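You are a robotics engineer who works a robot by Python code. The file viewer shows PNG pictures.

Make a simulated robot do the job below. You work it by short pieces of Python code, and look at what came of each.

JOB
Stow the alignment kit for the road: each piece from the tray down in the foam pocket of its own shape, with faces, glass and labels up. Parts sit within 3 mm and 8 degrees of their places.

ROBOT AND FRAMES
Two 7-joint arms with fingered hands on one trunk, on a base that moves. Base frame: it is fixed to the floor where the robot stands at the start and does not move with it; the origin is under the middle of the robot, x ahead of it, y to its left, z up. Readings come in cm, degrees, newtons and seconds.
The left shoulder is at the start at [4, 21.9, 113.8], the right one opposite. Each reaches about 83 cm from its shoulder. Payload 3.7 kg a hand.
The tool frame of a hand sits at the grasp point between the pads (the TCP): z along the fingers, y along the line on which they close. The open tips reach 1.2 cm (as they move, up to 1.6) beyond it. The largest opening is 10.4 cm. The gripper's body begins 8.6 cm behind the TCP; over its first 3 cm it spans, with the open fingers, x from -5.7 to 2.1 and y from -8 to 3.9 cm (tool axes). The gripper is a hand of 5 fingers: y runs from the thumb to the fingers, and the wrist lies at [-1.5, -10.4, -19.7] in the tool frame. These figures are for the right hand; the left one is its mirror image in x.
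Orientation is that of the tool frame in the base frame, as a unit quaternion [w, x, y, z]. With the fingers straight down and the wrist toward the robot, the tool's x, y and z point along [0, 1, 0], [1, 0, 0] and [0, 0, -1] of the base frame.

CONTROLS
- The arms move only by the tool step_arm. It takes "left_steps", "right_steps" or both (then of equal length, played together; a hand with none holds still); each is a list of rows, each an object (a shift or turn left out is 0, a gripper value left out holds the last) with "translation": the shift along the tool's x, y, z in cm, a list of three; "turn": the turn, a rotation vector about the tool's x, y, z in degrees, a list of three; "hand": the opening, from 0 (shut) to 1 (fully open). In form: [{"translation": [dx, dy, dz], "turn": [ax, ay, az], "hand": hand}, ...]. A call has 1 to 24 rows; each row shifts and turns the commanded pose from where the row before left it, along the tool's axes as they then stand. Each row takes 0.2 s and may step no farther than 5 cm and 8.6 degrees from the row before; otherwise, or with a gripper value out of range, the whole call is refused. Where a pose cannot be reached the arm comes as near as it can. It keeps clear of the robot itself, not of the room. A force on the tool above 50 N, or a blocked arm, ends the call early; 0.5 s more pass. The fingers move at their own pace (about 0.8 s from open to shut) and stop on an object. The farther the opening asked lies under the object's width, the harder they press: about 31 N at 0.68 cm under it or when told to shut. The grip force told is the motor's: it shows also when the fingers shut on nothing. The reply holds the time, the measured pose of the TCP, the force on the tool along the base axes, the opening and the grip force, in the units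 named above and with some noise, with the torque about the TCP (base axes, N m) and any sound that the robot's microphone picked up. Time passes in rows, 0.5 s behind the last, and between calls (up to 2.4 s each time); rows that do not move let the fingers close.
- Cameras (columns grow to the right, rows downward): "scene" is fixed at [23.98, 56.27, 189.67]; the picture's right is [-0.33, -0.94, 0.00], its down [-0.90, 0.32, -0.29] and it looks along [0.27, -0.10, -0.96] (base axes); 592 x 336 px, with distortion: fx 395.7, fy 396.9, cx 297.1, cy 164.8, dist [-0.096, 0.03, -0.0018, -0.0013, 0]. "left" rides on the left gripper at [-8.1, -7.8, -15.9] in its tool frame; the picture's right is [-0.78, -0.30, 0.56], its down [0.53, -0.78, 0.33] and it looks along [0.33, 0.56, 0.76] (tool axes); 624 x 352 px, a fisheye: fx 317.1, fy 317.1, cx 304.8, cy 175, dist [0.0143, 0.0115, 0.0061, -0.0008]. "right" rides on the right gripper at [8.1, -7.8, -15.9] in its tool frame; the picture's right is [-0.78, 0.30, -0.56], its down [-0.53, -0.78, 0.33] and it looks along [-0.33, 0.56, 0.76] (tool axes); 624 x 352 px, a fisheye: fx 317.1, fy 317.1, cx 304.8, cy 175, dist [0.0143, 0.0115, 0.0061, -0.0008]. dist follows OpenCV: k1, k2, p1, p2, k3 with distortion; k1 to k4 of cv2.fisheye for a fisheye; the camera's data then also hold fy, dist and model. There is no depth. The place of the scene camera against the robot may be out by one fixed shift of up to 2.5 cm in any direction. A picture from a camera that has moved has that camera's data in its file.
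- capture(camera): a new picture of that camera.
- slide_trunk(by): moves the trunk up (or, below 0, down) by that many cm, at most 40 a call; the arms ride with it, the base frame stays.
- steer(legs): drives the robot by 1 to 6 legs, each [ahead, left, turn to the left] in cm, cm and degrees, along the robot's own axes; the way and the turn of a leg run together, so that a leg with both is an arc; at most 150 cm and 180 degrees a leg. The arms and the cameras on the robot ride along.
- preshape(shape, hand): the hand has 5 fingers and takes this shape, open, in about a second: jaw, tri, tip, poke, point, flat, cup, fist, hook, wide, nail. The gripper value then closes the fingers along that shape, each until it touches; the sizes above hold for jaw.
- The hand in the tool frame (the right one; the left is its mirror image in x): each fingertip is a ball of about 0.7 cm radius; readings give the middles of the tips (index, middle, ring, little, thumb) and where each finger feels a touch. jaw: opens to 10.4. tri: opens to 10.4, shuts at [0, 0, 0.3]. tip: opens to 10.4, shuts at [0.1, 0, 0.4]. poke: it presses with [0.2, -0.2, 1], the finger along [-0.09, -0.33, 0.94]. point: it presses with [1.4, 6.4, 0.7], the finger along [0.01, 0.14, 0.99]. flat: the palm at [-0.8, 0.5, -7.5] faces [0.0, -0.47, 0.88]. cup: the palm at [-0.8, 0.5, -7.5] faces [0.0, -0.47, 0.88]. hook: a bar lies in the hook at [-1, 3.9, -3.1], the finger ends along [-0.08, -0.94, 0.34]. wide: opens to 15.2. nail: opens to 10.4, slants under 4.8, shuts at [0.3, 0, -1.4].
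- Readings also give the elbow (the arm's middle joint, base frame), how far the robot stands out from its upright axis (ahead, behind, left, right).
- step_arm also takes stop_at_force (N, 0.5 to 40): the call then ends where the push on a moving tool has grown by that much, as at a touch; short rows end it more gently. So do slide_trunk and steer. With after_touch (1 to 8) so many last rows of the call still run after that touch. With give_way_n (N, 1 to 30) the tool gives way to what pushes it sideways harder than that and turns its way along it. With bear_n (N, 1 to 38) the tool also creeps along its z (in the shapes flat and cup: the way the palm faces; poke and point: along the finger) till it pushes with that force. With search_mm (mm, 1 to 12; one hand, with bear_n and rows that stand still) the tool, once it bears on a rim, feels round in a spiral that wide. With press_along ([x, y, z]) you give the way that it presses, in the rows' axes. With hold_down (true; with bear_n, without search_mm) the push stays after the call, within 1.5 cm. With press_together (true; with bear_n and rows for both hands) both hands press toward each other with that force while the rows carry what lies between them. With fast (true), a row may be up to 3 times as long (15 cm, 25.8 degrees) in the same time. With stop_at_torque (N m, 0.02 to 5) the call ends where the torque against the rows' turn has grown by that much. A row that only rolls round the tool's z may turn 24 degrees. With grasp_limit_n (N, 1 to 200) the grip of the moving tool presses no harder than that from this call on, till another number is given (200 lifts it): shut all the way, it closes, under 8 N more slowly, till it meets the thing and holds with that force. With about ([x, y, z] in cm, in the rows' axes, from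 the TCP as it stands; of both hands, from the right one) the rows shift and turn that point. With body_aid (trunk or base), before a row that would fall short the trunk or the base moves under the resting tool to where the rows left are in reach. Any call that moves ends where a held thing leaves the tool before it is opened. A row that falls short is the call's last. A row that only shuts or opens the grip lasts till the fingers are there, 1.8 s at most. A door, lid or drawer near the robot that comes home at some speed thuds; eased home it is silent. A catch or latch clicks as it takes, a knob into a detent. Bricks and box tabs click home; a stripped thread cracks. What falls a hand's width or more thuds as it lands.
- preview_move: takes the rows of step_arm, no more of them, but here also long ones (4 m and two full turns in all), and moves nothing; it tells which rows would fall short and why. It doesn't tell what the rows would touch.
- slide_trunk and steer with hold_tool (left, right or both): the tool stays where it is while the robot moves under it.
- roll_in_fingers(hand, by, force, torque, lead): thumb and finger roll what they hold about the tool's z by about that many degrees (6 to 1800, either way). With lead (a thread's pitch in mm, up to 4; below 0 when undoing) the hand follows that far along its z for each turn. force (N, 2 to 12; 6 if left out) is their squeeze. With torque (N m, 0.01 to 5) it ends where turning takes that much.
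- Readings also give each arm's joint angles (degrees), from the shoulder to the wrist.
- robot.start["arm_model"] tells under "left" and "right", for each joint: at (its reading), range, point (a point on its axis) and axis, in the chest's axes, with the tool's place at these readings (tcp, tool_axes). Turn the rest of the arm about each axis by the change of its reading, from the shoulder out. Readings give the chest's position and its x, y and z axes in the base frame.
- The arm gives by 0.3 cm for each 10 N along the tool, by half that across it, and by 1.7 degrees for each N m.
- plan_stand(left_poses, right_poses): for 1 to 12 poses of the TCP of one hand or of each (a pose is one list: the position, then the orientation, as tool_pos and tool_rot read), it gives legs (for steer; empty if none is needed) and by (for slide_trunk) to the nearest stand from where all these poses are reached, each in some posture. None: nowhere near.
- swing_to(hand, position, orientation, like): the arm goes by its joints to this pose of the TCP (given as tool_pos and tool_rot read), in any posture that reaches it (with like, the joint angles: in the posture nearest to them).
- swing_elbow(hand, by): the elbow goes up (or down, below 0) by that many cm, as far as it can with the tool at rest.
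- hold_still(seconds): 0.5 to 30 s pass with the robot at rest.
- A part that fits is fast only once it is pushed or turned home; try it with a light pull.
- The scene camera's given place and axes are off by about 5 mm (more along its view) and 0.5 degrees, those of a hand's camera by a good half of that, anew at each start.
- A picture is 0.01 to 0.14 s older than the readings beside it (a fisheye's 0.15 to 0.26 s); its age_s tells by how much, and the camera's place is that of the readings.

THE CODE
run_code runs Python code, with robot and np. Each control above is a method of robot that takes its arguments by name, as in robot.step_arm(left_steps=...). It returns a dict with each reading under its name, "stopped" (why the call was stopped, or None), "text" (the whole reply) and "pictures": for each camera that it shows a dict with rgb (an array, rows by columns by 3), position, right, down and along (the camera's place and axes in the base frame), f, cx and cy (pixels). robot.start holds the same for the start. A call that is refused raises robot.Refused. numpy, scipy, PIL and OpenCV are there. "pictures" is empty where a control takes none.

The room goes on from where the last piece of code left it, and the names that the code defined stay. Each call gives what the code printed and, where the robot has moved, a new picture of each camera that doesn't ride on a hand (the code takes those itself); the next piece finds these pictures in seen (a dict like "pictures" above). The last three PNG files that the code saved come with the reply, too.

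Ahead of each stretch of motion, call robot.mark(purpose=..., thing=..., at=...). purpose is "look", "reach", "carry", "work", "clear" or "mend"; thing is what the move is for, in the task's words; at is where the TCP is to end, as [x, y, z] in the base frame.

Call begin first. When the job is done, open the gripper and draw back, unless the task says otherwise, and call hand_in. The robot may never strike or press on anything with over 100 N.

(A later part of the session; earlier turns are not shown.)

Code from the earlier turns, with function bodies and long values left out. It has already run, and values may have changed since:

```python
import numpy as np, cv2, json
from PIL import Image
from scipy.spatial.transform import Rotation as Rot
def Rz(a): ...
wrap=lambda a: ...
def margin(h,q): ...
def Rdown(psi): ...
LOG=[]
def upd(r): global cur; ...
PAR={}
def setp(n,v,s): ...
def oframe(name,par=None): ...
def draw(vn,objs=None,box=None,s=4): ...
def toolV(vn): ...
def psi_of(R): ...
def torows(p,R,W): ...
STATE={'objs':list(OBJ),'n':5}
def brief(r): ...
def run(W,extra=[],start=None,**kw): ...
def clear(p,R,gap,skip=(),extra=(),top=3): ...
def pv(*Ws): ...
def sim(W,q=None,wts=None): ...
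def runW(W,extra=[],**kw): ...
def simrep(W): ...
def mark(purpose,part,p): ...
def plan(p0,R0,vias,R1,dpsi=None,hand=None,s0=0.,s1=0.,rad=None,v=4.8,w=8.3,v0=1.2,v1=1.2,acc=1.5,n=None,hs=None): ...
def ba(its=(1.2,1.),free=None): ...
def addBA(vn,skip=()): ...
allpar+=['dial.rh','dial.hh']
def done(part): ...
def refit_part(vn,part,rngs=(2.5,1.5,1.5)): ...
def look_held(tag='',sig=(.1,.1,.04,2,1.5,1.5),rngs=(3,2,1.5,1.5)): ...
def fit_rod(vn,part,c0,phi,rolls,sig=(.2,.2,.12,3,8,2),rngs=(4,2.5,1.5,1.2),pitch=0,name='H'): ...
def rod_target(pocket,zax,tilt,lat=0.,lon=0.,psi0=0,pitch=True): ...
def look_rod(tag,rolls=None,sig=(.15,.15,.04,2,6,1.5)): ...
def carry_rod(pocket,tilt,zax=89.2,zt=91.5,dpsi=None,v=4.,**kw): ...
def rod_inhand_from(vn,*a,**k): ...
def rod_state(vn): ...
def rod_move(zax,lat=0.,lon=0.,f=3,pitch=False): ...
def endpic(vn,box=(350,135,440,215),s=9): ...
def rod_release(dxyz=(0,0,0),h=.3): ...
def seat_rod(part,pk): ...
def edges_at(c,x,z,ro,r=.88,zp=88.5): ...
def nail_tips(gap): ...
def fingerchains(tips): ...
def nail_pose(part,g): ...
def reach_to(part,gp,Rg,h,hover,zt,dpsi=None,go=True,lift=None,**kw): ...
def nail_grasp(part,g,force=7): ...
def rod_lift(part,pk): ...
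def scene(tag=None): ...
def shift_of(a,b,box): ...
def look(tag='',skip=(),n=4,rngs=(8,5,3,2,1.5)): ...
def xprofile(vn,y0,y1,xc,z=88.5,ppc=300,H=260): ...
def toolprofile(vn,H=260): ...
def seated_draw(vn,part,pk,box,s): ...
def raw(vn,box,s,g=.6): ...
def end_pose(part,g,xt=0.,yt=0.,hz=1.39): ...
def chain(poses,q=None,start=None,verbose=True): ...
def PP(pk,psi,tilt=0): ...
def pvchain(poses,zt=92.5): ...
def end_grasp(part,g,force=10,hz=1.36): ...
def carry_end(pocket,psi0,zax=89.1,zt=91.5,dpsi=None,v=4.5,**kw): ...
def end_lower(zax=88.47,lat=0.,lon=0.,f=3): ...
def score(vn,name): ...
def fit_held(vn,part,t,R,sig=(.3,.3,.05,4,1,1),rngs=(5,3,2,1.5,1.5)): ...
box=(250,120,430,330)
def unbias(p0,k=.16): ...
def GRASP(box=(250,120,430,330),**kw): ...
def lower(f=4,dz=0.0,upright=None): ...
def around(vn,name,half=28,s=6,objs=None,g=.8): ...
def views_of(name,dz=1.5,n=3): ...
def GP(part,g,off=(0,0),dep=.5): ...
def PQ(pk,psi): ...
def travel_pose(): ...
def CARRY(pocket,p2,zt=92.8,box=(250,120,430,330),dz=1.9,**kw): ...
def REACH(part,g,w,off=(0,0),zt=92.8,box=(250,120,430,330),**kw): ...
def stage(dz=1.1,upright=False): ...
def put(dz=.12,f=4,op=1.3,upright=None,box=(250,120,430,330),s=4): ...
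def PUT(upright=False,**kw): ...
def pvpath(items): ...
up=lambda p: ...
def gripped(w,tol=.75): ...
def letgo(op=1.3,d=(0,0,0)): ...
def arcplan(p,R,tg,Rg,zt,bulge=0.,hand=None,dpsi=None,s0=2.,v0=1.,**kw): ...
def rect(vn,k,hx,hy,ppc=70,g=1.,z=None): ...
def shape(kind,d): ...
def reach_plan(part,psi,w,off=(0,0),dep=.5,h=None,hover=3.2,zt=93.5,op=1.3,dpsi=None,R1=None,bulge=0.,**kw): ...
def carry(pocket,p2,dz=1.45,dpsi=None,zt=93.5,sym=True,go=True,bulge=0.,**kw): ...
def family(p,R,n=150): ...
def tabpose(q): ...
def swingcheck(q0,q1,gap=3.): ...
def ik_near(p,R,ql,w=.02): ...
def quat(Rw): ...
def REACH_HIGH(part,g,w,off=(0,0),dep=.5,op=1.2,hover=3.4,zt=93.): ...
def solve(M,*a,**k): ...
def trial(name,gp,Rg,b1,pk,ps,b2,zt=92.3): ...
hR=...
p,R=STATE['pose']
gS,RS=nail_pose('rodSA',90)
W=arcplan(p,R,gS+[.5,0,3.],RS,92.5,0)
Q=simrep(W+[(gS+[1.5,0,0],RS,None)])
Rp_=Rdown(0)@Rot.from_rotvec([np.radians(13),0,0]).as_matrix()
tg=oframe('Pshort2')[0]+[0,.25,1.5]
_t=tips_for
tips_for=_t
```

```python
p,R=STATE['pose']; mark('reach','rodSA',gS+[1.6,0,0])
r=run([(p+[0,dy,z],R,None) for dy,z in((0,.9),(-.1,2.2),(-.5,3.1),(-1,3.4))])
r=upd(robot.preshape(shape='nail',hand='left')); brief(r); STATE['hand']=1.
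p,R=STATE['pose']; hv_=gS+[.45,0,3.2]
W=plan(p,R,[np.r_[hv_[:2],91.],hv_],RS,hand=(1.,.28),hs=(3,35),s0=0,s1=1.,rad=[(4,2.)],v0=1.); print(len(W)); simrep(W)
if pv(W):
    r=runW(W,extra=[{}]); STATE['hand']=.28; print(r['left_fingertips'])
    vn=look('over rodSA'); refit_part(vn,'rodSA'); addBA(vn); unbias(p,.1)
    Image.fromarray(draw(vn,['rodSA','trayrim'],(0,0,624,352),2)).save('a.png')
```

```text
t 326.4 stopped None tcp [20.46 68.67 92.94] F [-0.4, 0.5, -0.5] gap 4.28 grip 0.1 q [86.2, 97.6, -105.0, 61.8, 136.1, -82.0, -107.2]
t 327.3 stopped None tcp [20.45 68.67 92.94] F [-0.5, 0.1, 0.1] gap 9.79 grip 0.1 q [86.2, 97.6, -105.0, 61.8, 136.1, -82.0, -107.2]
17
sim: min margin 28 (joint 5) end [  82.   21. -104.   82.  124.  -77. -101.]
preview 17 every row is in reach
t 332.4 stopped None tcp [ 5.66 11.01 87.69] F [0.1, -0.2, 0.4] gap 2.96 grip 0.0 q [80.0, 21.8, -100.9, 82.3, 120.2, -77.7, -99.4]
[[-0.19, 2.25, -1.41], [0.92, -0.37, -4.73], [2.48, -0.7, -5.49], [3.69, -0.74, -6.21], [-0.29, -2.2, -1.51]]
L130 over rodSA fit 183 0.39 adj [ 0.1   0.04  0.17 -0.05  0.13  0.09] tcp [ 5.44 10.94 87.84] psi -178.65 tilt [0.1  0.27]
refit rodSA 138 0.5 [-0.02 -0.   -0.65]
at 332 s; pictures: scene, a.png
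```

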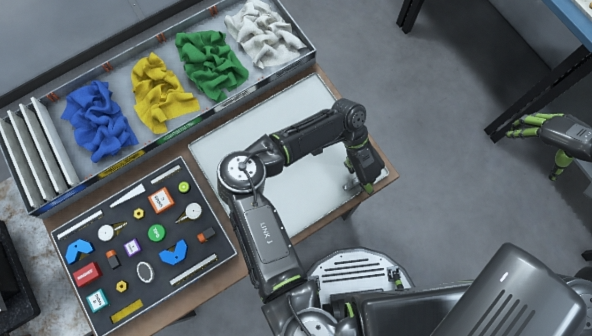

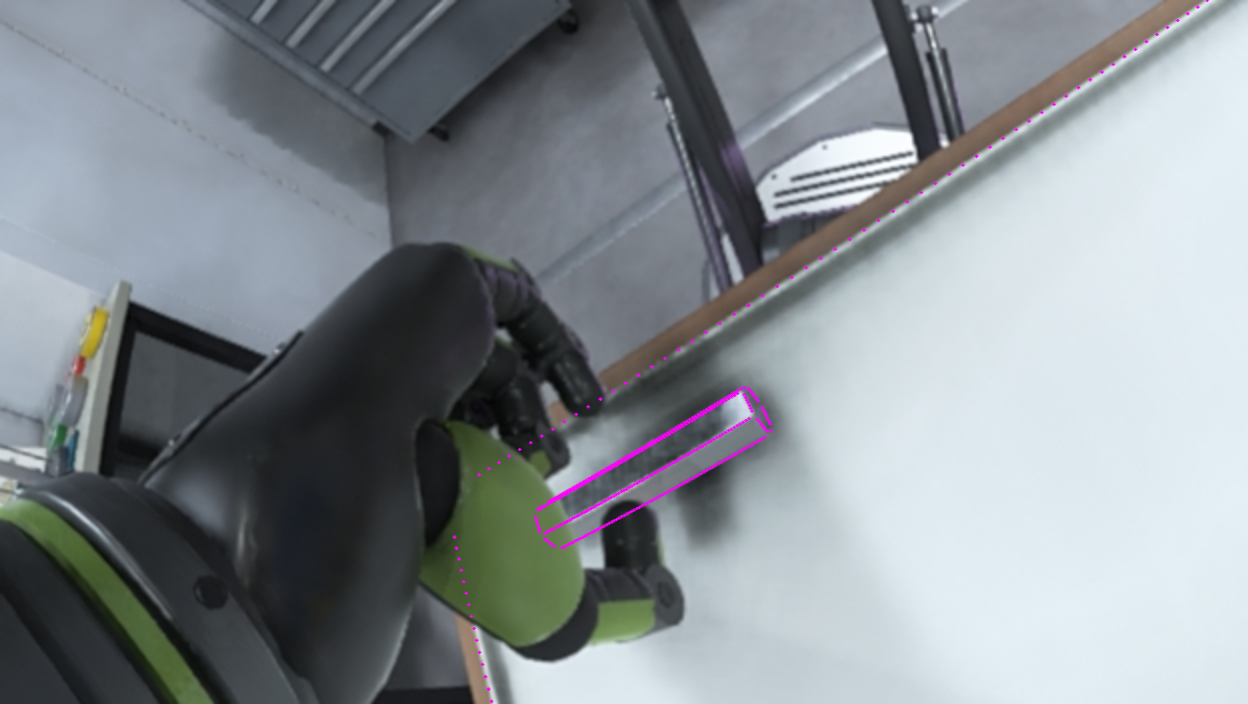

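```python
gS,RS=nail_pose('rodSA',90); p,R=STATE['pose']; zp=PAR['tray.z']+1.28-1.41; a=np.r_[gS[:2]+[.5,0],zp]; print(a-p)
mark('reach','rodSA',gS+[1.7,0,0])
W=[(a+[0,0,z],RS,None) for z in(1.9,1.2,.6,.2,.03)]+[(a+[x,0,0],RS,None) for x in(.2,.65,1.15,1.6,1.9,2.03)]
r=run(W,extra=[{}],stop_at_force=7); print(r['left_fingertips'])
vn=look('nudged',skip=['rodSA']); t,Rp,d=oframe('rodSA'); p,R=STATE['pose']; xg=(p+R@r['left_fingertips'][0])[0]+1.42
best=None
for dphi in(0,-4,4,-8,8):
    fit_rod(vn,'rodSA',np.r_[xg,t[1],t[2]+.78],d['phi']+dphi,(0,),sig=(.3,.3,.05,3,2,.5)); sc=score(vn,'H')
    if best is None or sc>best[0]: best=(sc,{k:PAR[k] for k in PAR if k.startswith('H.')})
PAR.update(best[1]); print(best)
bx=(250,130,430,300); Image.fromarray(np.hstack([draw(vn,['H','trayrim'],bx,4),raw(vn,bx,4,1.)])).save('a.png')
```

```text
[ 0.31 -0.31 -2.46]
t 335.1 stopped None tcp [ 8.01 10.65 85.4 ] F [-0.2, 0.3, 0.5] gap 2.93 grip 0.2 q [78.3, 19.4, -101.9, 73.8, 121.0, -79.5, -106.5]
    left_touch : [[-0.2, 1.61, -1.14], None, None, None, None]
[[-0.19, 2.25, -1.41], [0.92, -0.37, -4.73], [2.48, -0.7, -5.49], [3.69, -0.74, -6.21], [-0.29, -2.2, -1.51]]
L131 nudged fit 37 0.07 adj [ 0.01 -0.14  0.06  0.    0.    0.09] tcp [ 7.72 10.43 85.43] psi -179.55 tilt [-0.2  -0.09]
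  score 50 start 0 [ 7.04 11.03 86.3  86.73 -2.73  0.15]
  rod axis in tool [-0.6   0.68 -0.86] sd [0.03 0.03 0.05 0.34 1.09 0.48]
  score 49 start 0 [ 7.03 10.86 86.3  86.55 -2.53  0.05]
  rod axis in tool [-0.43  0.69 -0.86] sd [0.03 0.03 0.05 0.34 1.09 0.48]
  score 19 start 0 [ 6.99 11.03 86.3  89.82  0.03  0.1 ]
  rod axis in tool [-0.61  0.73 -0.86] sd [0.04 0.03 0.05 0.64 1.44 0.49]
  score 49 start 0 [ 7.02 10.87 86.3  86.41 -2.36  0.  ]
  rod axis in tool [-0.44  0.7  -0.86] sd [0.03 0.03 0.05 0.34 1.09 0.48]
  score 14 start 0 [ 6.9  10.73 86.29 98.93 -0.53 -0.02]
  rod axis in tool [-0.31  0.82 -0.86] sd [0.04 0.03 0.05 0.46 0.96 0.5 ]
(np.float64(49.85804859483928), {'H.x': np.float64(7.040022845480288), 'H.y': np.float64(11.028319079844254), 'H.z': np.float64(86.29564421080654), 'H.phi': np.float64(86.73339709372333), 'H.rx': np.float64(-2.7320708971597223), 'H.ry': np.float64(0.15245318965630902)})
at 335 s; pictures: scene, a.png
```

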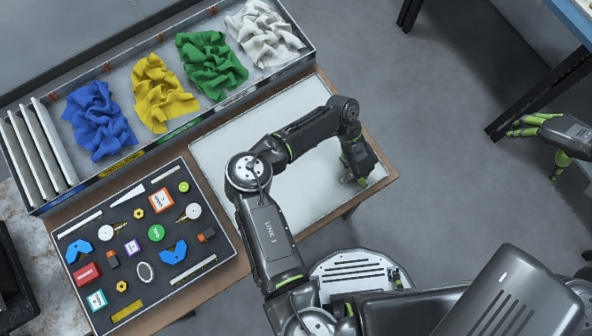

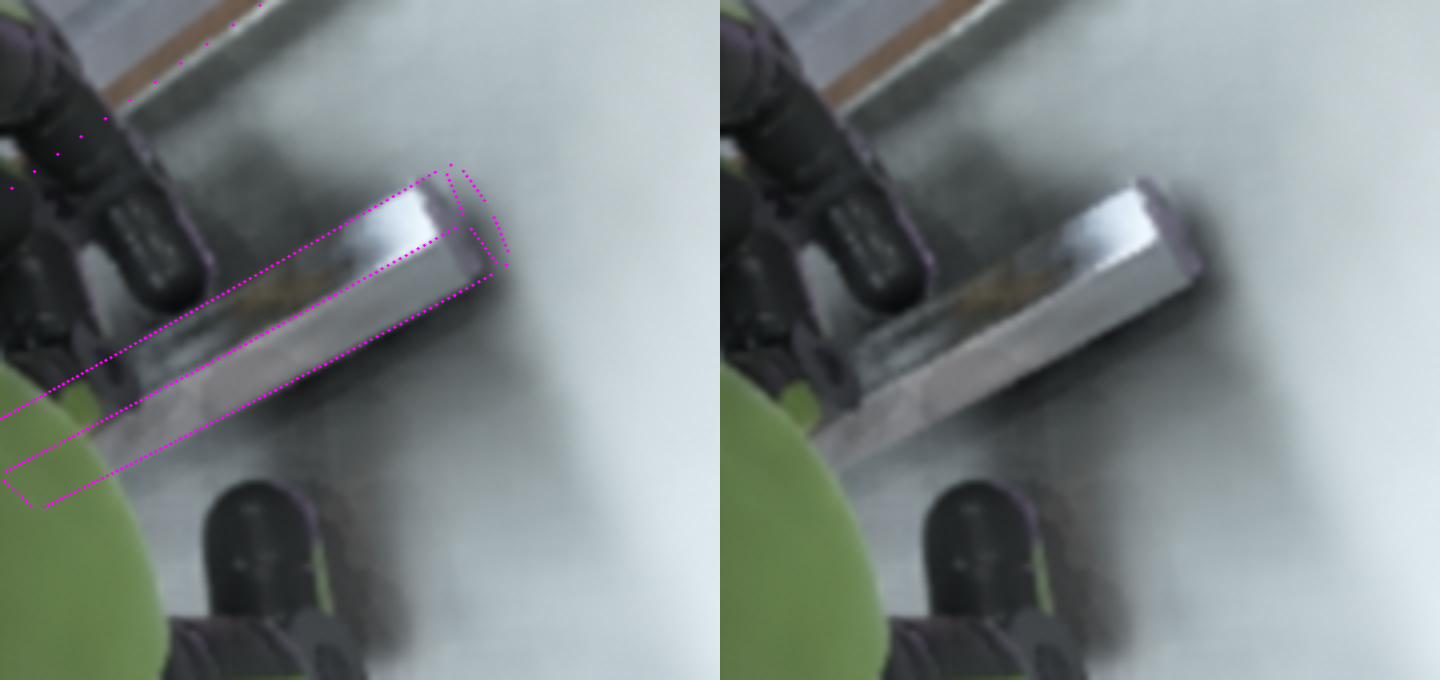

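```python
fit_rod('L131','rodSA',np.array([7.02,10.66,86.3]),86.6,(0,),sig=(.2,.2,.05,2,2,.5),rngs=(2.5,1.5,1.2))
for k in('x','y','phi'): setp('rodSA.'+k,PAR['H.'+k],.1 if k!='phi' else 1)
for k in('x','y','phi'):
    if 'rodSA.'+k in allpar: allpar.remove('rodSA.'+k)
Image.fromarray(np.hstack([draw('L131',['rodSA','trayrim'],bx,4),raw('L131',bx,4,1.)])).save('a.png')
gS,RS=nail_pose('rodSA',90); print(gS,psi_of(RS),gS-STATE['pose'][0],clear(gS,RS,2.95,['rodSA'],top=1))
```

```text
score 52 start 0 [ 7.01 10.59 86.31 86.54 -2.3   0.1 ]
  rod axis in tool [-0.16  0.71 -0.87] sd [0.03 0.02 0.05 0.34 1.11 0.45]
[ 7.   10.37 84.81] 176.54447171386667 [-0.72 -0.06 -0.62] [('rim', 0.45)]
at 335 s; pictures: a.png
```

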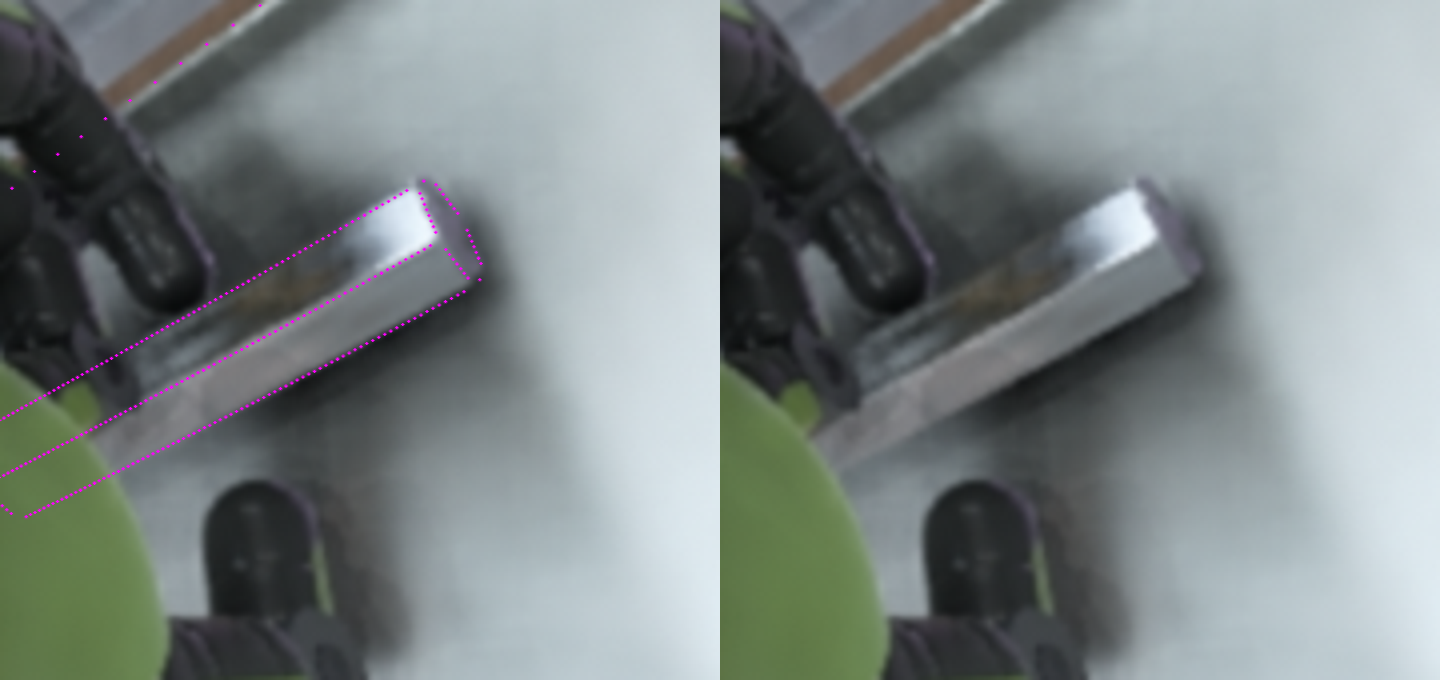

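```python
p,R=STATE['pose']; gp,Rg=gS,RS; top=gp[2]+.35
Rm=Rz(np.radians(wrap(psi_of(Rg)-psi_of(R))*.6))@R
r=run([(np.r_[p[:2]+.65*(gp-p)[:2],p[2]-.05],Rm,None),(np.r_[gp[:2],top+.08],Rg,None),(np.r_[gp[:2],top],Rg,None)],extra=[{}],stop_at_force=4)
vn=look('nail down',rngs=(4,2.5,1.5)); p,R=STATE['pose']; print('off',gp-p)
r=run([(np.r_[gp[:2],p[2]-.15],Rg,None)],extra=[{},{},{'hand':0.0},{}],bear_n=3,grasp_limit_n=7); print(r['left_fingertips'])
vn=look('nail gripped',skip=['rodSA']); tt,Rt=toolV(vn); t,Rp,d=oframe('rodSA'); c0=tt+Rt@[-.2,0,0]
fit_rod(vn,'rodSA',np.r_[c0[:2],t[2]+.78],d['phi'],(0,-10,10),sig=(.25,.25,.08,3,5,.5),rngs=(3,2,1.5,1.2)); STATE['objs'].remove('rodSA')
Image.fromarray(np.hstack([draw(vn,['H','trayrim'],bx,4),raw(vn,bx,4,1.)])).save('a.png')
```

```text
t 336.1 stopped None tcp [ 7.35 10.53 85.02] F [0.7, 0.6, -0.3] gap 2.9 grip 0.1 q [78.2, 18.0, -102.3, 74.1, 119.8, -80.7, -107.9]
L132 nail down fit 162 0.22 adj [ 0.01  0.01  0.02 -0.11 -0.02 -0.06] tcp [ 7.04 10.63 85.18] psi 176.50 tilt [0.31 0.21]
off [-0.04 -0.26 -0.37]
t 337.6 stopped None tcp [ 7.18 10.23 84.73] F [0.7, -0.6, 3.2] gap 1.68 grip 5.5 q [77.7, 17.5, -102.0, 73.0, 119.9, -80.7, -108.6]
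    left_mean force : [-0.43, -0.04, 2.97]
    left_touch : [[-0.56, 1.09, -0.95], [0.94, 0.92, -2.44], None, None, [-0.23, -1.16, -1.34]]
    right_mean force : [-0.14, 0.15, 0.02]
[[-0.26, 1.56, -1.43], [0.92, -0.37, -4.73], [2.48, -0.7, -5.49], [3.69, -0.74, -6.21], [-0.23, -1.61, -1.5]]
L133 nail gripped fit 36 0.07 adj [-0.16  0.06  0.03  0.04  0.06  0.01] tcp [ 6.92 10.23 84.84] psi 176.51 tilt [ 0.02 -0.08]
  score 64 start -10 [ 7.06 10.52 86.28 87.04 -5.68  0.07]
  score 45 start 0 [ 7.04 10.53 86.28 86.78 -4.5   0.05]
  score 42 start 10 [ 7.   10.53 86.29 86.39 -1.43  0.02]
  rod axis in tool [-0.3  -0.12 -1.44] sd [0.03 0.02 0.07 0.34 0.51 0.49]
at 338 s; pictures: scene, a.png
```

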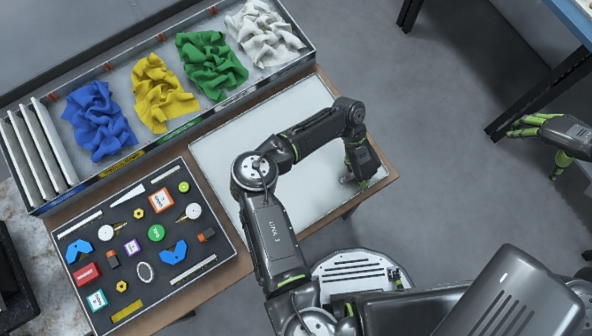

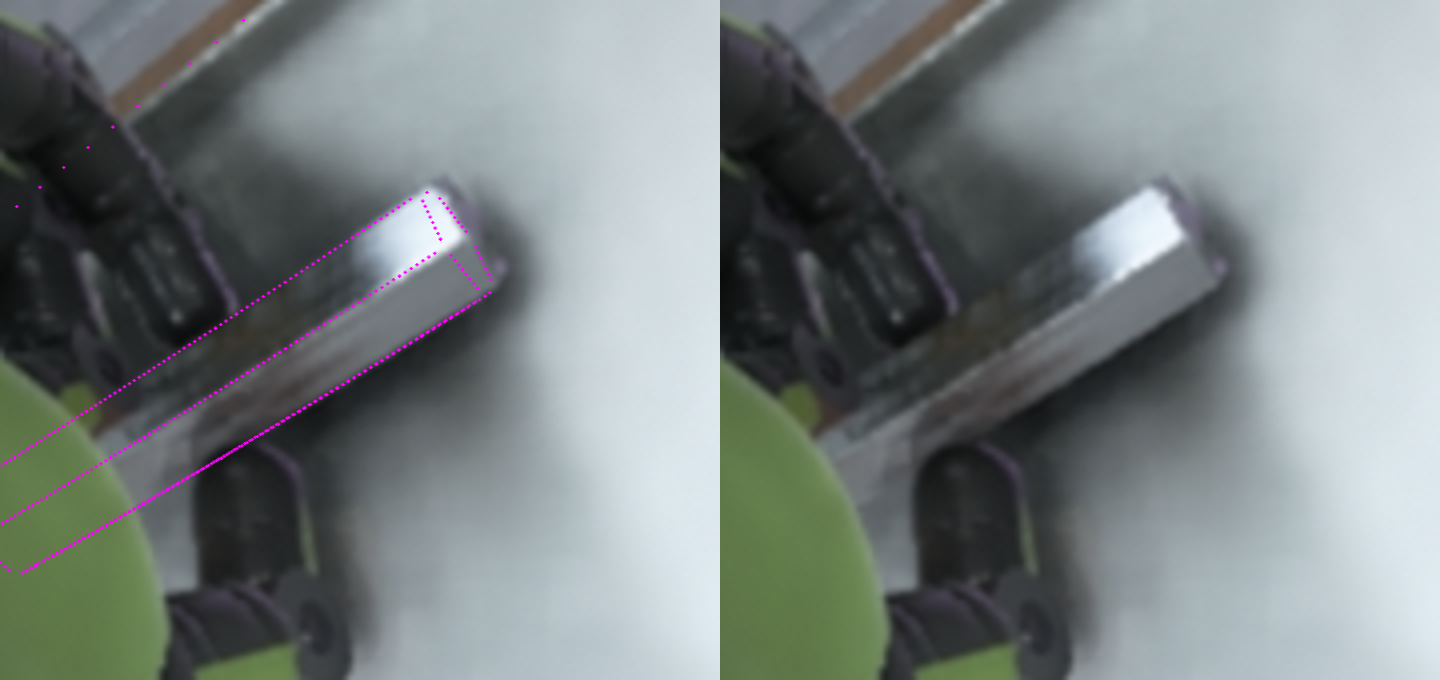

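```python
Image.fromarray(np.vstack([np.hstack([raw(v,(240,150,400,280),3,.8) for v in('L30','L37','L133')]),np.hstack([raw(v,(240,150,400,280),3,.8) for v in('L31','L38','L132')])])).save('a.png')
print(toolV('L30')[0],toolV('L37')[0],toolV('L133')[0])
tt,Rt=toolV('L133'); c0=tt+Rt@[-.65,-.1,0]; fit_rod('L133','rodSA',np.r_[c0[:2],86.29],87,(-5,0),sig=(.15,.15,.08,2,5,.5),rngs=(2,1.5,1.2))
Image.fromarray(np.hstack([draw('L133',['H'],bx,4),raw('L133',bx,4,1.)])).save('b.png')
```

```text
[21.68 23.07 84.75] [27.76 14.69 84.72] [ 6.92 10.23 84.84]
  score 67 start -5 [ 7.07 10.81 86.28 86.91 -5.84  0.1 ]
  score 47 start 0 [ 7.04 10.81 86.28 86.59 -3.25  0.12]
  rod axis in tool [-0.58 -0.12 -1.44] sd [0.04 0.02 0.06 0.35 1.29 0.46]
at 338 s; pictures: a.png, b.png
```

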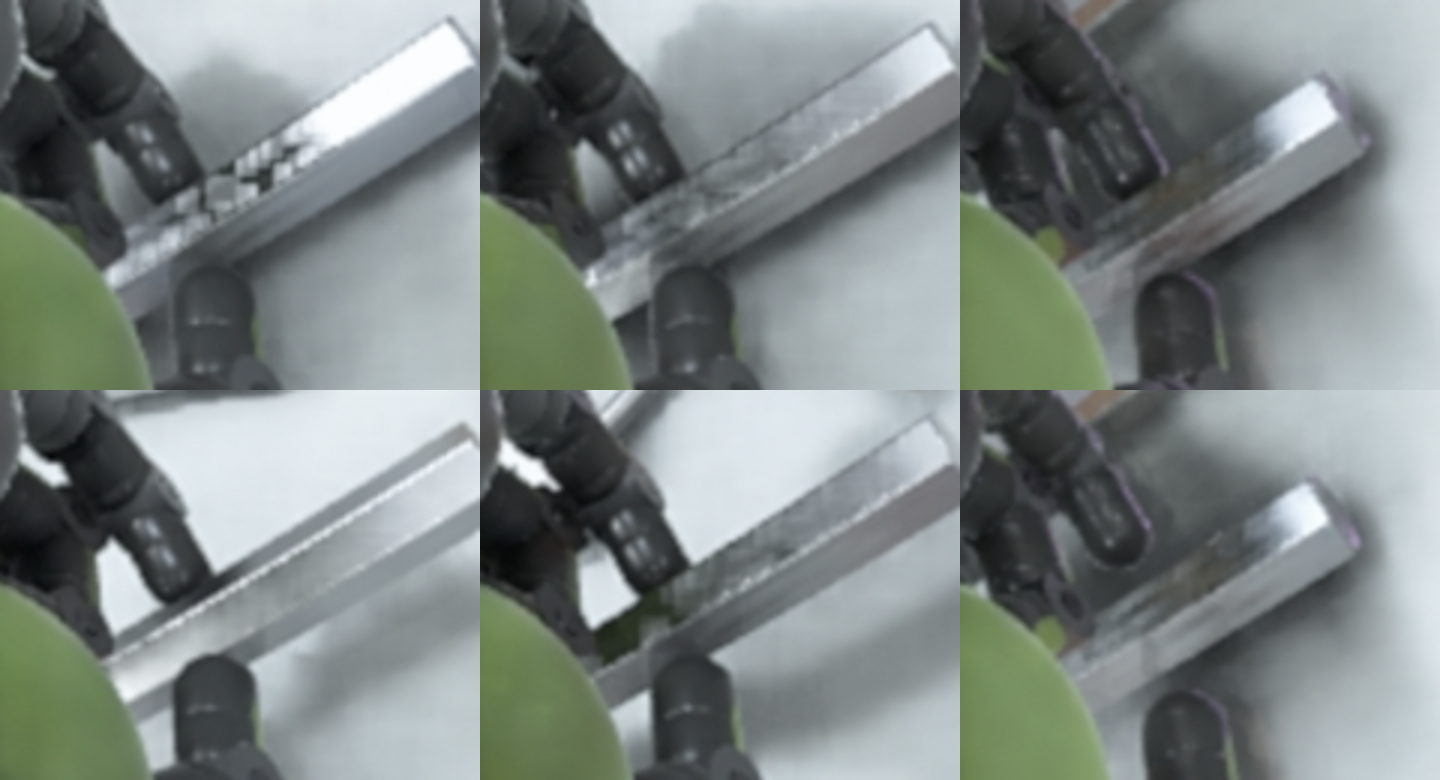

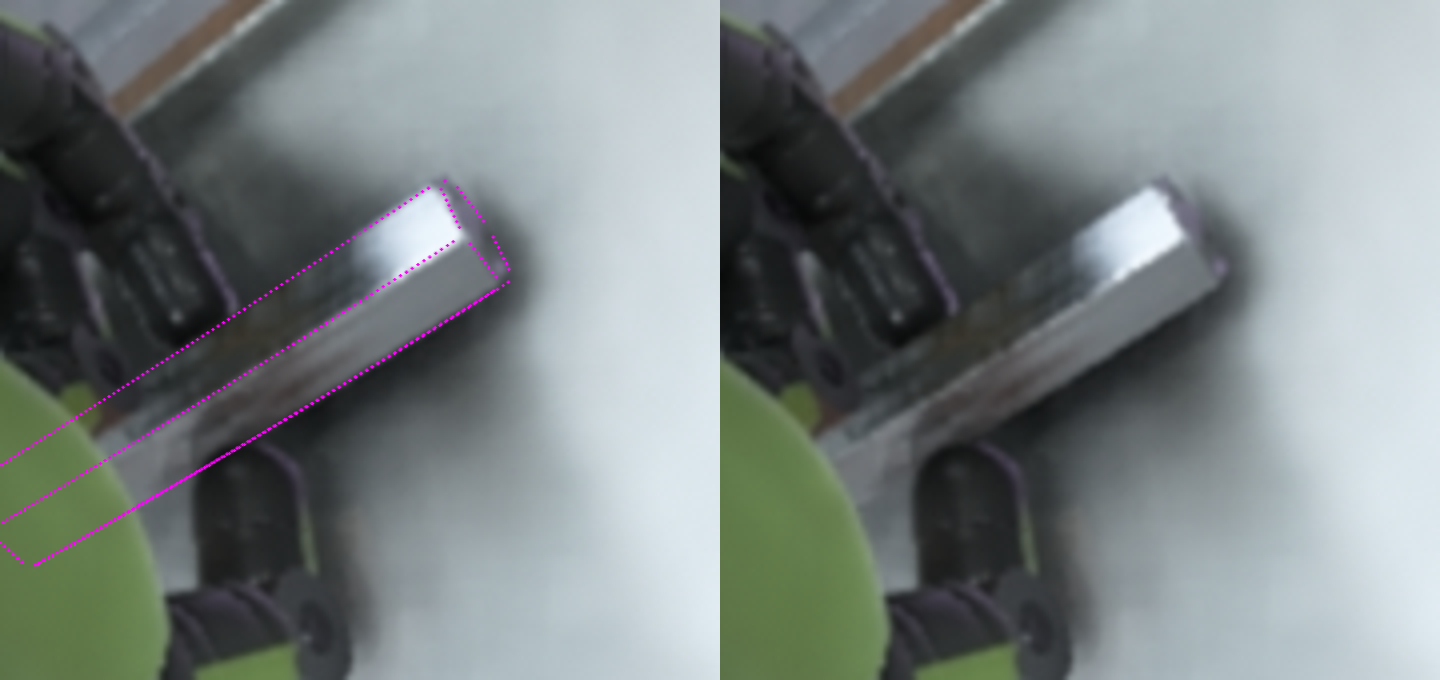

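```python
for e in LOG:
    if e.get('left_shape')=='nail' and e.get('left_finger_gap',9)<2: print(e['t'],e['left_finger_gap'],e['left_gripper_force'],e['left_fingertips'][:2],e['left_fingertips'][4],e.get('left_touch'),e.get('left_mean force'))
```

```text
61.1 1.4 6.4 [[-0.26, 1.29, -1.42], [0.86, -0.34, -5.4]] [-0.26, -1.48, -1.39] [[-0.4, 1.19, -1.34], None, None, None, [-0.34, -0.95, -1.55]] [0.51, -0.35, 1.71]
62.8 1.09 7.3 [[-0.27, 1.2, -1.34], [0.84, -0.24, -5.94]] [-0.26, -1.48, -1.39] [[-0.31, 0.66, -1.42], None, None, None, [-0.22, -0.91, -1.06]] [-0.02, -0.4, -2.58]
67.6 1.08 6.6 [[-0.27, 1.2, -1.34], [0.75, -0.25, -5.96]] [-0.26, -1.48, -1.39] [[-0.3, 0.69, -1.28], None, None, None, [-0.22, -0.89, -1.05]] [0.14, 0.04, -2.22]
68.8 1.04 6.7 [[-0.27, 1.2, -1.34], [0.75, -0.25, -5.96]] [-0.26, -1.48, -1.39] [[-0.34, 0.75, -1.27], None, None, None, [-0.29, -0.8, -1.07]] None
79.1 1.39 7.0 [[-0.3, 1.36, -1.51], [0.8, -0.27, -5.55]] [-0.37, -1.45, -1.45] [[-0.37, 1.11, -1.31], None, None, None, [-0.28, -0.87, -1.49]] [0.45, -0.4, 1.99]
80.8 1.25 7.2 [[-0.42, 1.25, -1.34], [0.82, -0.15, -5.84]] [-0.37, -1.45, -1.45] [[-0.31, 0.89, -1.39], None, None, None, [-0.29, -0.89, -1.42]] [0.05, 0.25, -2.13]
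86.1 1.04 6.5 [[-0.25, 1.24, -1.42], [0.82, -0.15, -5.84]] [-0.37, -1.45, -1.45] [[-0.22, 0.72, -1.2], None, None, None, [-0.18, -0.95, -1.15]] [0.32, 0.17, -2.53]
87.8 1.1 7.8 [[-0.29, 1.16, -1.34], [0.82, -0.15, -5.84]] [-0.38, -1.35, -1.43] [[-0.3, 1.12, -1.3], None, None, None, [-0.19, -0.87, -1.06]] [0.28, 0.08, -1.47]
337.6 1.68 5.5 [[-0.26, 1.56, -1.43], [0.92, -0.37, -4.73]] [-0.23, -1.61, -1.5] [[-0.56, 1.09, -0.95], [0.94, 0.92, -2.44], None, None, [-0.23, -1.16, -1.34]] [-0.43, -0.04, 2.97]
at 338 s; pictures: none, as the robot has not moved
```

```python
r=run([],extra=[{'hand':0.0},{},{}],bear_n=3,grasp_limit_n=7); print(r['left_fingertips'])
vn=look('nail gripped 2'); tt,Rt=toolV(vn); c0=tt+Rt@STATE['inhand'][0]
fit_rod(vn,'rodSA',c0,87,(-5,-15,5),sig=(.15,.15,.08,2,5,.5),rngs=(2.5,1.5,1.2))
Image.fromarray(np.hstack([draw(vn,['H'],bx,4),raw(vn,bx,4,1.)])).save('a.png')
```

```text
t 338.7 stopped None tcp [ 7.22 10.22 84.69] F [0.7, -0.9, 4.4] gap 1.4 grip 7.1 q [77.6, 17.4, -102.0, 72.9, 119.9, -80.8, -108.6]
    left_mean force : [-0.12, -0.63, 3.14]
    left_touch : [[-0.46, 1.17, -1.34], None, None, None, [-0.3, -0.92, -1.44]]
    right_mean force : [0.1, 0.12, -0.05]
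[[-0.35, 1.32, -1.4], [0.86, -0.35, -5.59], [2.45, -0.71, -6.37], [3.64, -0.71, -6.86], [-0.32, -1.57, -1.52]]
L134 nail gripped 2 fit 35 0.08 adj [-0.15  0.06  0.03  0.03  0.06 -0.  ] tcp [ 6.96 10.23 84.8 ] psi 176.56 tilt [-0.01 -0.05]
  score 58 start 5 [ 7.06 10.81 86.25 85.75 -0.04  0.13]
  score 57 start -15 [ 7.12 10.81 86.26 86.18 -5.96  0.11]
  score 48 start -5 [ 7.07 10.81 86.25 85.64 -1.54  0.1 ]
  rod axis in tool [-0.59 -0.06 -1.46] sd [0.04 0.02 0.06 0.31 0.61 0.43]
at 339 s; pictures: scene, a.png
```

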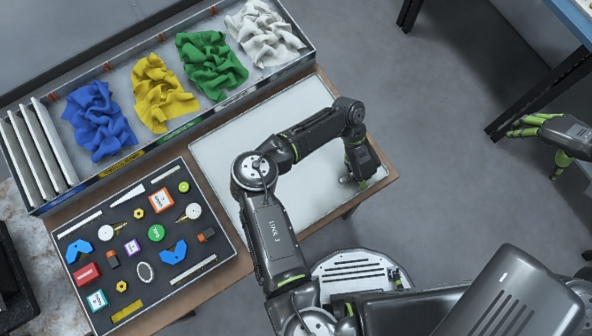

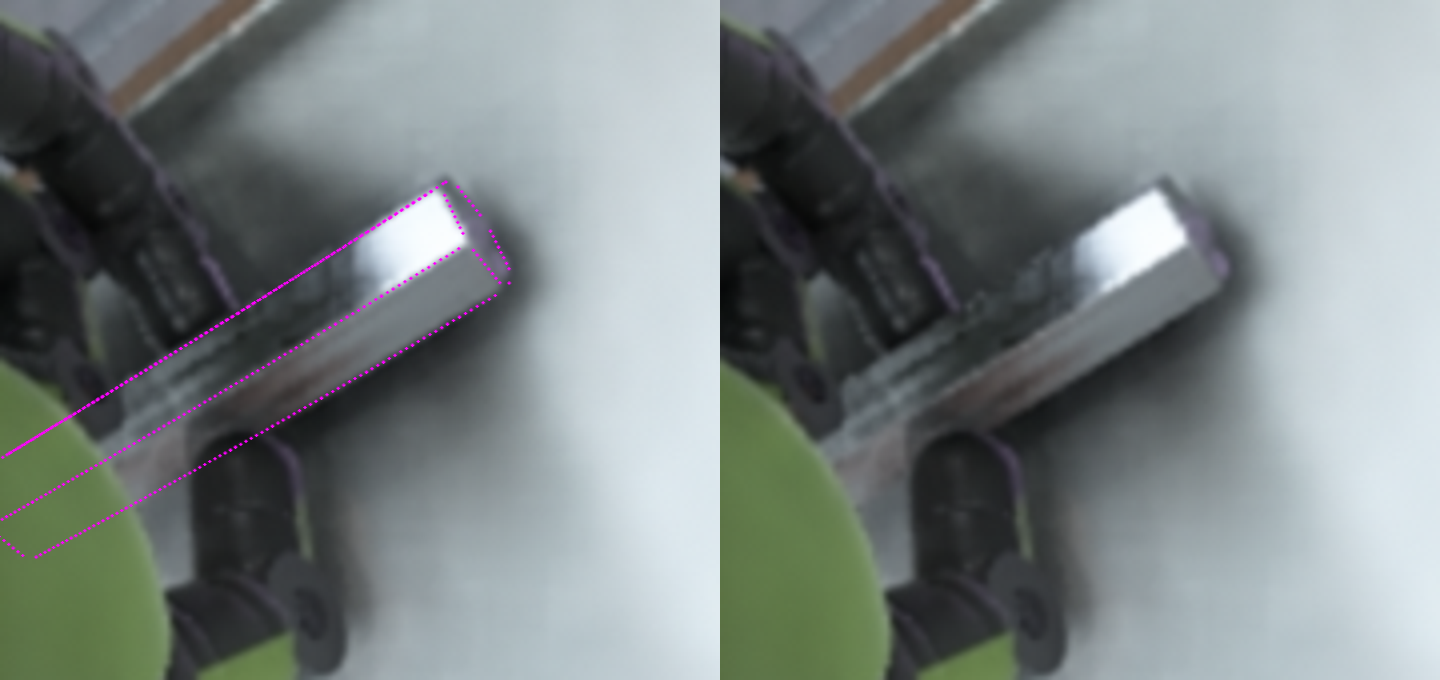

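```python
STATE['part']='rodSA'; vn=rod_lift('rodSA','Pshort2')
Image.fromarray(np.hstack([draw(vn,['H'],bx,4),raw(vn,bx,4,1.)])).save('a.png')
```

```text
t 340.5 stopped None tcp [ 7.25 10.2  88.23] F [0.0, -1.0, -1.5] gap 1.32 grip 6.8 q [80.5, 18.9, -99.9, 76.5, 120.8, -83.0, -105.4]
    left_mean force : [0.27, 0.25, -1.21]
    left_touch : [[-0.32, 0.93, -1.46], None, None, None, [-0.31, -0.89, -1.46]]
    right_mean force : [-0.28, 0.24, -0.4]
[[-0.31, 1.4, -1.37], [0.91, -0.29, -5.95], [2.47, -0.54, -6.53], [3.69, -0.45, -7.05], [-0.32, -1.57, -1.52]] [-0.03, -0.02, -0.01]
L135 lifted fit 42 0.05 adj [-0.06 -0.03  0.03 -0.03  0.03 -0.01] tcp [ 6.94 10.2  88.18] psi 176.56 tilt [ 0.11 -0.13]
  score 56 start -25 [ 7.11 10.83 89.66 86.08 -4.15  0.4 ]
  score 55 start -15 [ 7.1  10.83 89.65 85.97 -3.48  0.48]
  score 52 start 0 [ 7.08 10.82 89.65 85.65 -1.64  0.61]
  rod axis in tool [-0.63 -0.14 -1.48] sd [0.03 0.03 0.04 0.48 1.16 0.8 ]
at 341 s; pictures: scene, a.png
```

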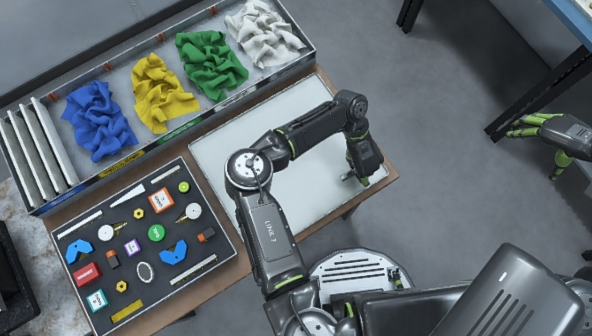

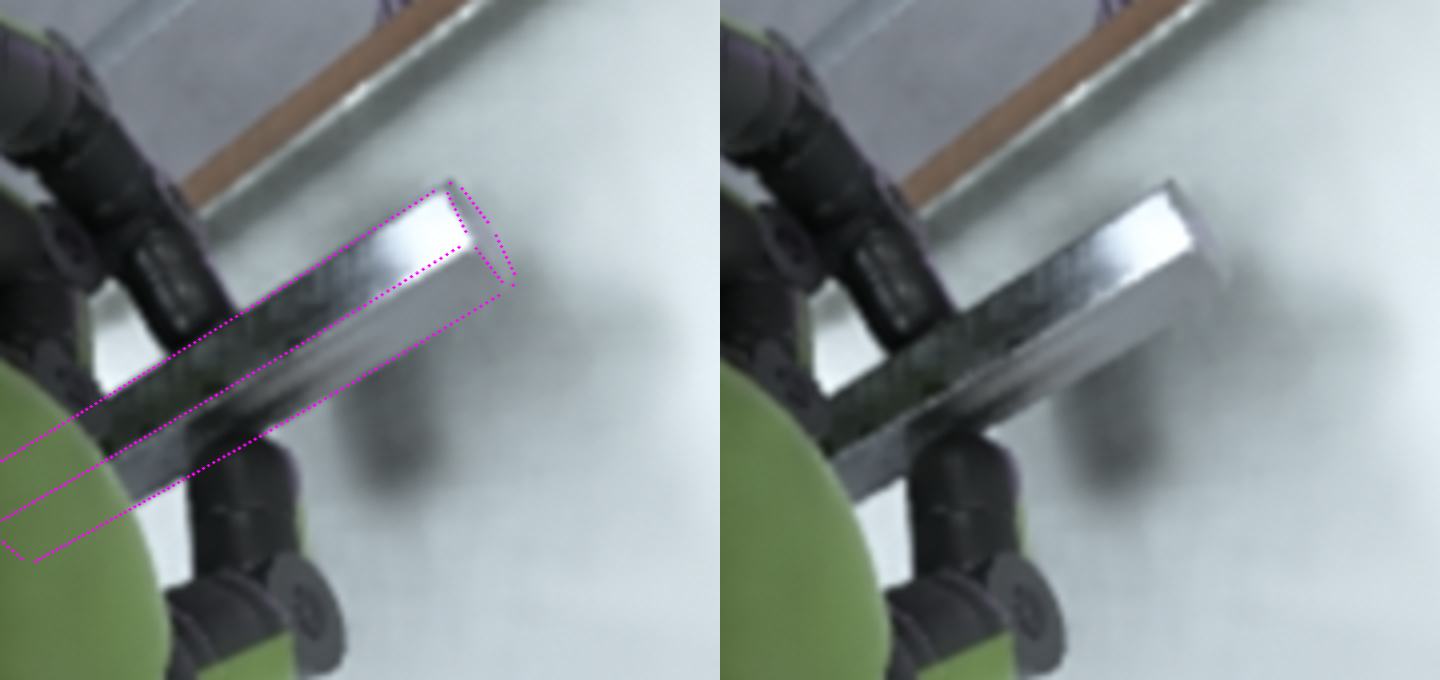

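```python
travel_pose(); p,R=STATE['pose']; tilt=7; tg,Rg,ro=rod_target('Pshort2',90.1,tilt,pitch=False); STATE['pl']=dict(pocket='Pshort2',phi=90,tilt=tilt)
dpsi=183+wrap(psi_of(Rg)-psi_of(R)-183); rest=Rot.from_matrix((Rz(np.radians(dpsi))@R).T@Rg).as_rotvec()
st=np.ones(24); st[:2]=(.3,.72); st[-3:]=(.8,.5,.2); U=np.cumsum(st)/st.sum()
sv=np.ones(24); sv[:3]=(.15,.45,.8); sv[-5:]=(.85,.6,.35,.15,.04); V=np.cumsum(sv)/sv.sum()
Z=np.interp(np.arange(1,25),[0,3,8,18,22,24],[p[2],p[2]+.9,90.7,90.7,tg[2]+.45,tg[2]])
W=[(np.r_[(p+(tg-p)*v)[:2],z],Rz(np.radians(dpsi*u))@R@Rot.from_rotvec(rest*u).as_matrix(),None) for u,v,z in zip(U,V,Z)]
rows=torows(p,R,W); print(dpsi,tg,'max turn',max(np.linalg.norm(x['turn']) for x in rows),'max step',max(np.linalg.norm(x['translation']) for x in rows)); simrep(W)
print('min clear',min((clear(w[0],w[1],1.3,top=1)[0] for w in W),key=lambda x:x[1]))
if max(np.linalg.norm(x['turn']) for x in rows)<8.59 and pv(W):
    mark('carry','rodSA',tg-[0,0,1.3]); r=run(W); print(r['left_fingertips'])
    if not r['stopped']:
        vn=look_rod('over Pshort2',rolls=(0,-10,-20,10,20),sig=(.2,.2,.1,2,8,2.5)); Image.fromarray(np.hstack([draw(vn,['H','Pshort2'],bx,4),raw(vn,bx,4,.7)])).save('a.png')
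```

```text
183.90079324003466 [ 7.85 79.06 88.62] max turn 8.551813352241084 max step 3.574820010213586
sim: min margin 15 (joint 2) end [  66.  129. -111.   95.  125.  -22.  -32.]
min clear ('s_nutA', 1.64)
preview 24 every row is in reach
t 346.3 stopped None tcp [ 8.34 79.37 88.45] F [-0.3, 0.0, -1.5] gap 1.31 grip 7.7 q [75.1, 130.0, -111.9, 95.3, 111.6, -27.3, -23.2]
    left_touch : [[-0.34, 0.68, -1.48], None, None, None, [-0.37, -0.87, -1.16]]
[[-0.45, 1.16, -1.45], [0.91, -0.29, -5.95], [2.44, -0.48, -6.59], [3.69, -0.45, -7.05], [-0.32, -1.57, -1.52]]
L136 over Pshort2 fit 884 0.3 adj [0.01 0.05 0.01 0.12 0.04 0.03] tcp [ 8.28 79.32 88.52] psi 0.25 tilt [-6.93  0.14]
  score 57 start -20 [  8.52  78.65  90.05 -92.02 -14.14   1.55]
  score 46 start -30 [  8.5   78.64  90.06 -91.68 -16.29   1.28]
  score 21 start -10 [  8.33  78.67  89.97 -88.3  -12.52  -0.49]
  rod axis in tool [-0.67  0.06 -1.55] sd [0.03 0.04 0.09 0.63 0.54 1.41]
  axis off pocket [0.62 0.22 3.03] dphi -1.97 roll -14.1 pitch 1.5
at 346 s; pictures: scene, a.png
```

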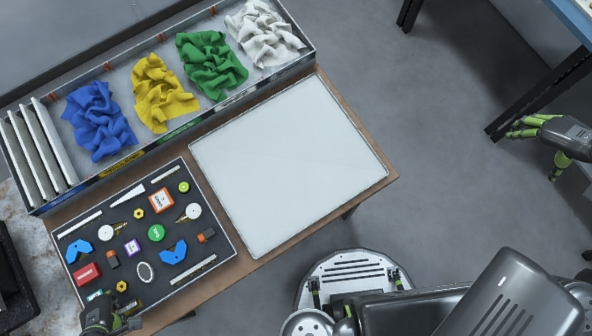

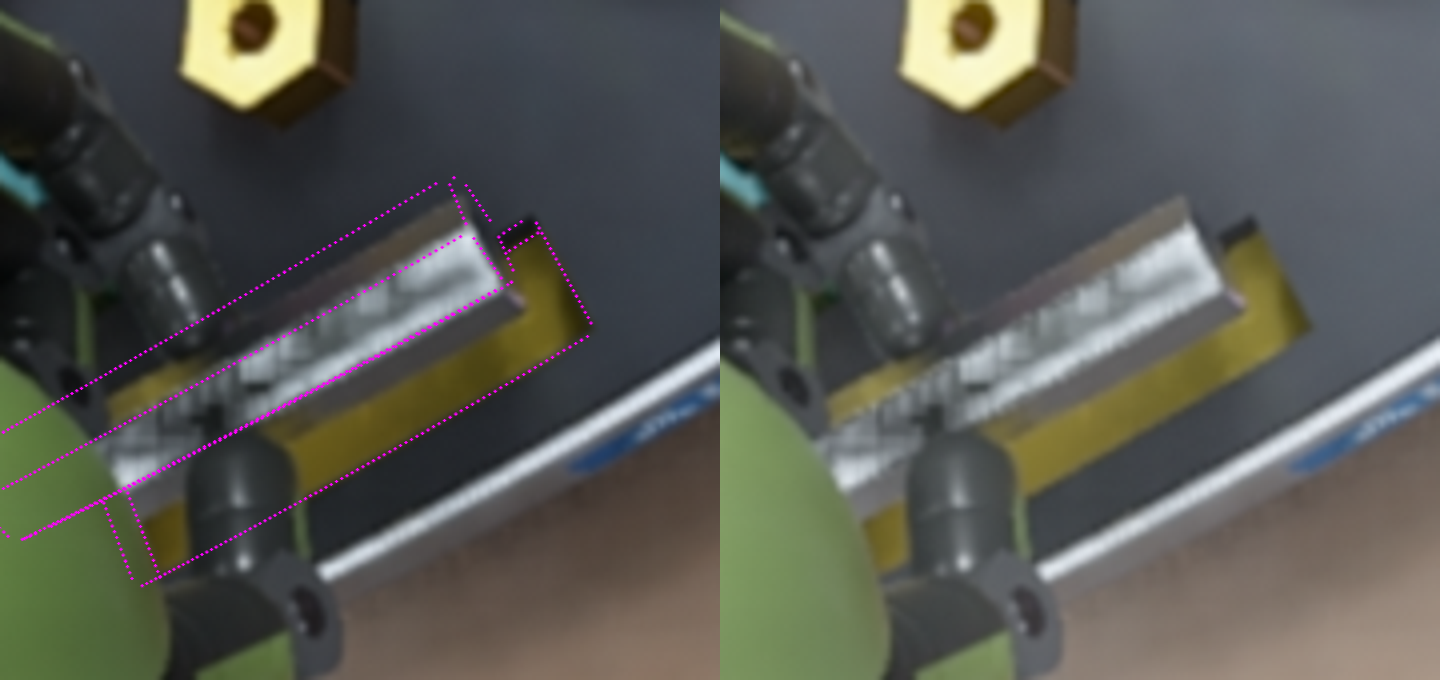

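```python
vn='L136'; tt,Rt=toolV(vn); res=[]
for hy in(-.3,-.2):
  for ph in(88,90):
    fit_rod(vn,'rodSA',tt+Rt@[-.66,hy,-1.3],ph,(-8,-14,-20),sig=(.15,.15,.05,2,6,1.5),rngs=(3,2,1.5,1.2)); res.append((score(vn,'H'),{k:PAR[k] for k in PAR if k.startswith('H.')},STATE['inhand']))
b=max(res,key=lambda x:x[0]); PAR.update(b[1]); STATE['inhand']=b[2]; print(b, oframe('H')[0]-oframe('Pshort2')[0])
b2=(290,160,410,270); Image.fromarray(np.hstack([draw(vn,['H','Pshort2'],b2,6),raw(vn,b2,6,.7)])).save('a.png')
```

```text
score 51 start -8 [  8.2   78.64  89.83  87.67 -15.05  -0.72]
  score 51 start -20 [  8.2   78.64  89.83  87.63 -15.5   -0.66]
  score 51 start -14 [  8.2   78.64  89.83  87.65 -15.25  -0.71]
  rod axis in tool [-0.67 -0.24 -1.3 ] sd [0.02 0.04 0.05 0.3  0.72 1.22]
  score 51 start -8 [  8.2   78.65  89.84  87.76 -14.94  -0.95]
  score 50 start -14 [  8.2   78.65  89.83  87.75 -15.19  -0.96]
  score 50 start -20 [  8.2   78.65  89.83  87.74 -15.43  -0.92]
  rod axis in tool [-0.67 -0.24 -1.3 ] sd [0.02 0.04 0.05 0.3  0.71 1.21]
  score 51 start -8 [  8.21  78.64  89.82  87.67 -15.08  -0.75]
  score 50 start -14 [  8.21  78.64  89.82  87.63 -15.3   -0.67]
  score 50 start -20 [  8.21  78.64  89.82  87.59 -15.52  -0.63]
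  rod axis in tool [-0.67 -0.23 -1.28] sd [0.02 0.04 0.05 0.3  0.72 1.22]
  score 51 start -14 [  8.21  78.65  89.82  87.74 -15.17  -0.91]
  score 51 start -20 [  8.21  78.65  89.82  87.71 -15.44  -0.9 ]
  score 16 start -8 [ 8.15 78.64 89.83 90.21 -3.14 -0.27]
  rod axis in tool [-0.67 -0.23 -1.28] sd [0.02 0.04 0.05 0.3  0.71 1.22]
(np.float64(51.431176024615695), {'H.x': np.float64(8.205280501950618), 'H.y': np.float64(78.64433759115843), 'H.z': np.float64(89.81896276731965), 'H.phi': np.float64(87.66842304916567), 'H.rx': np.float64(-15.082885227725525), 'H.ry': np.float64(-0.7475566972485549)}, (array([-0.67, -0.23, -1.28]), array([[ 1.  ,  0.04,  0.  ],
       [ 0.04, -0.93, -0.38],
       [-0.01,  0.38, -0.93]]))) [0.31 0.22 2.8 ]
at 346 s; pictures: a.png
```

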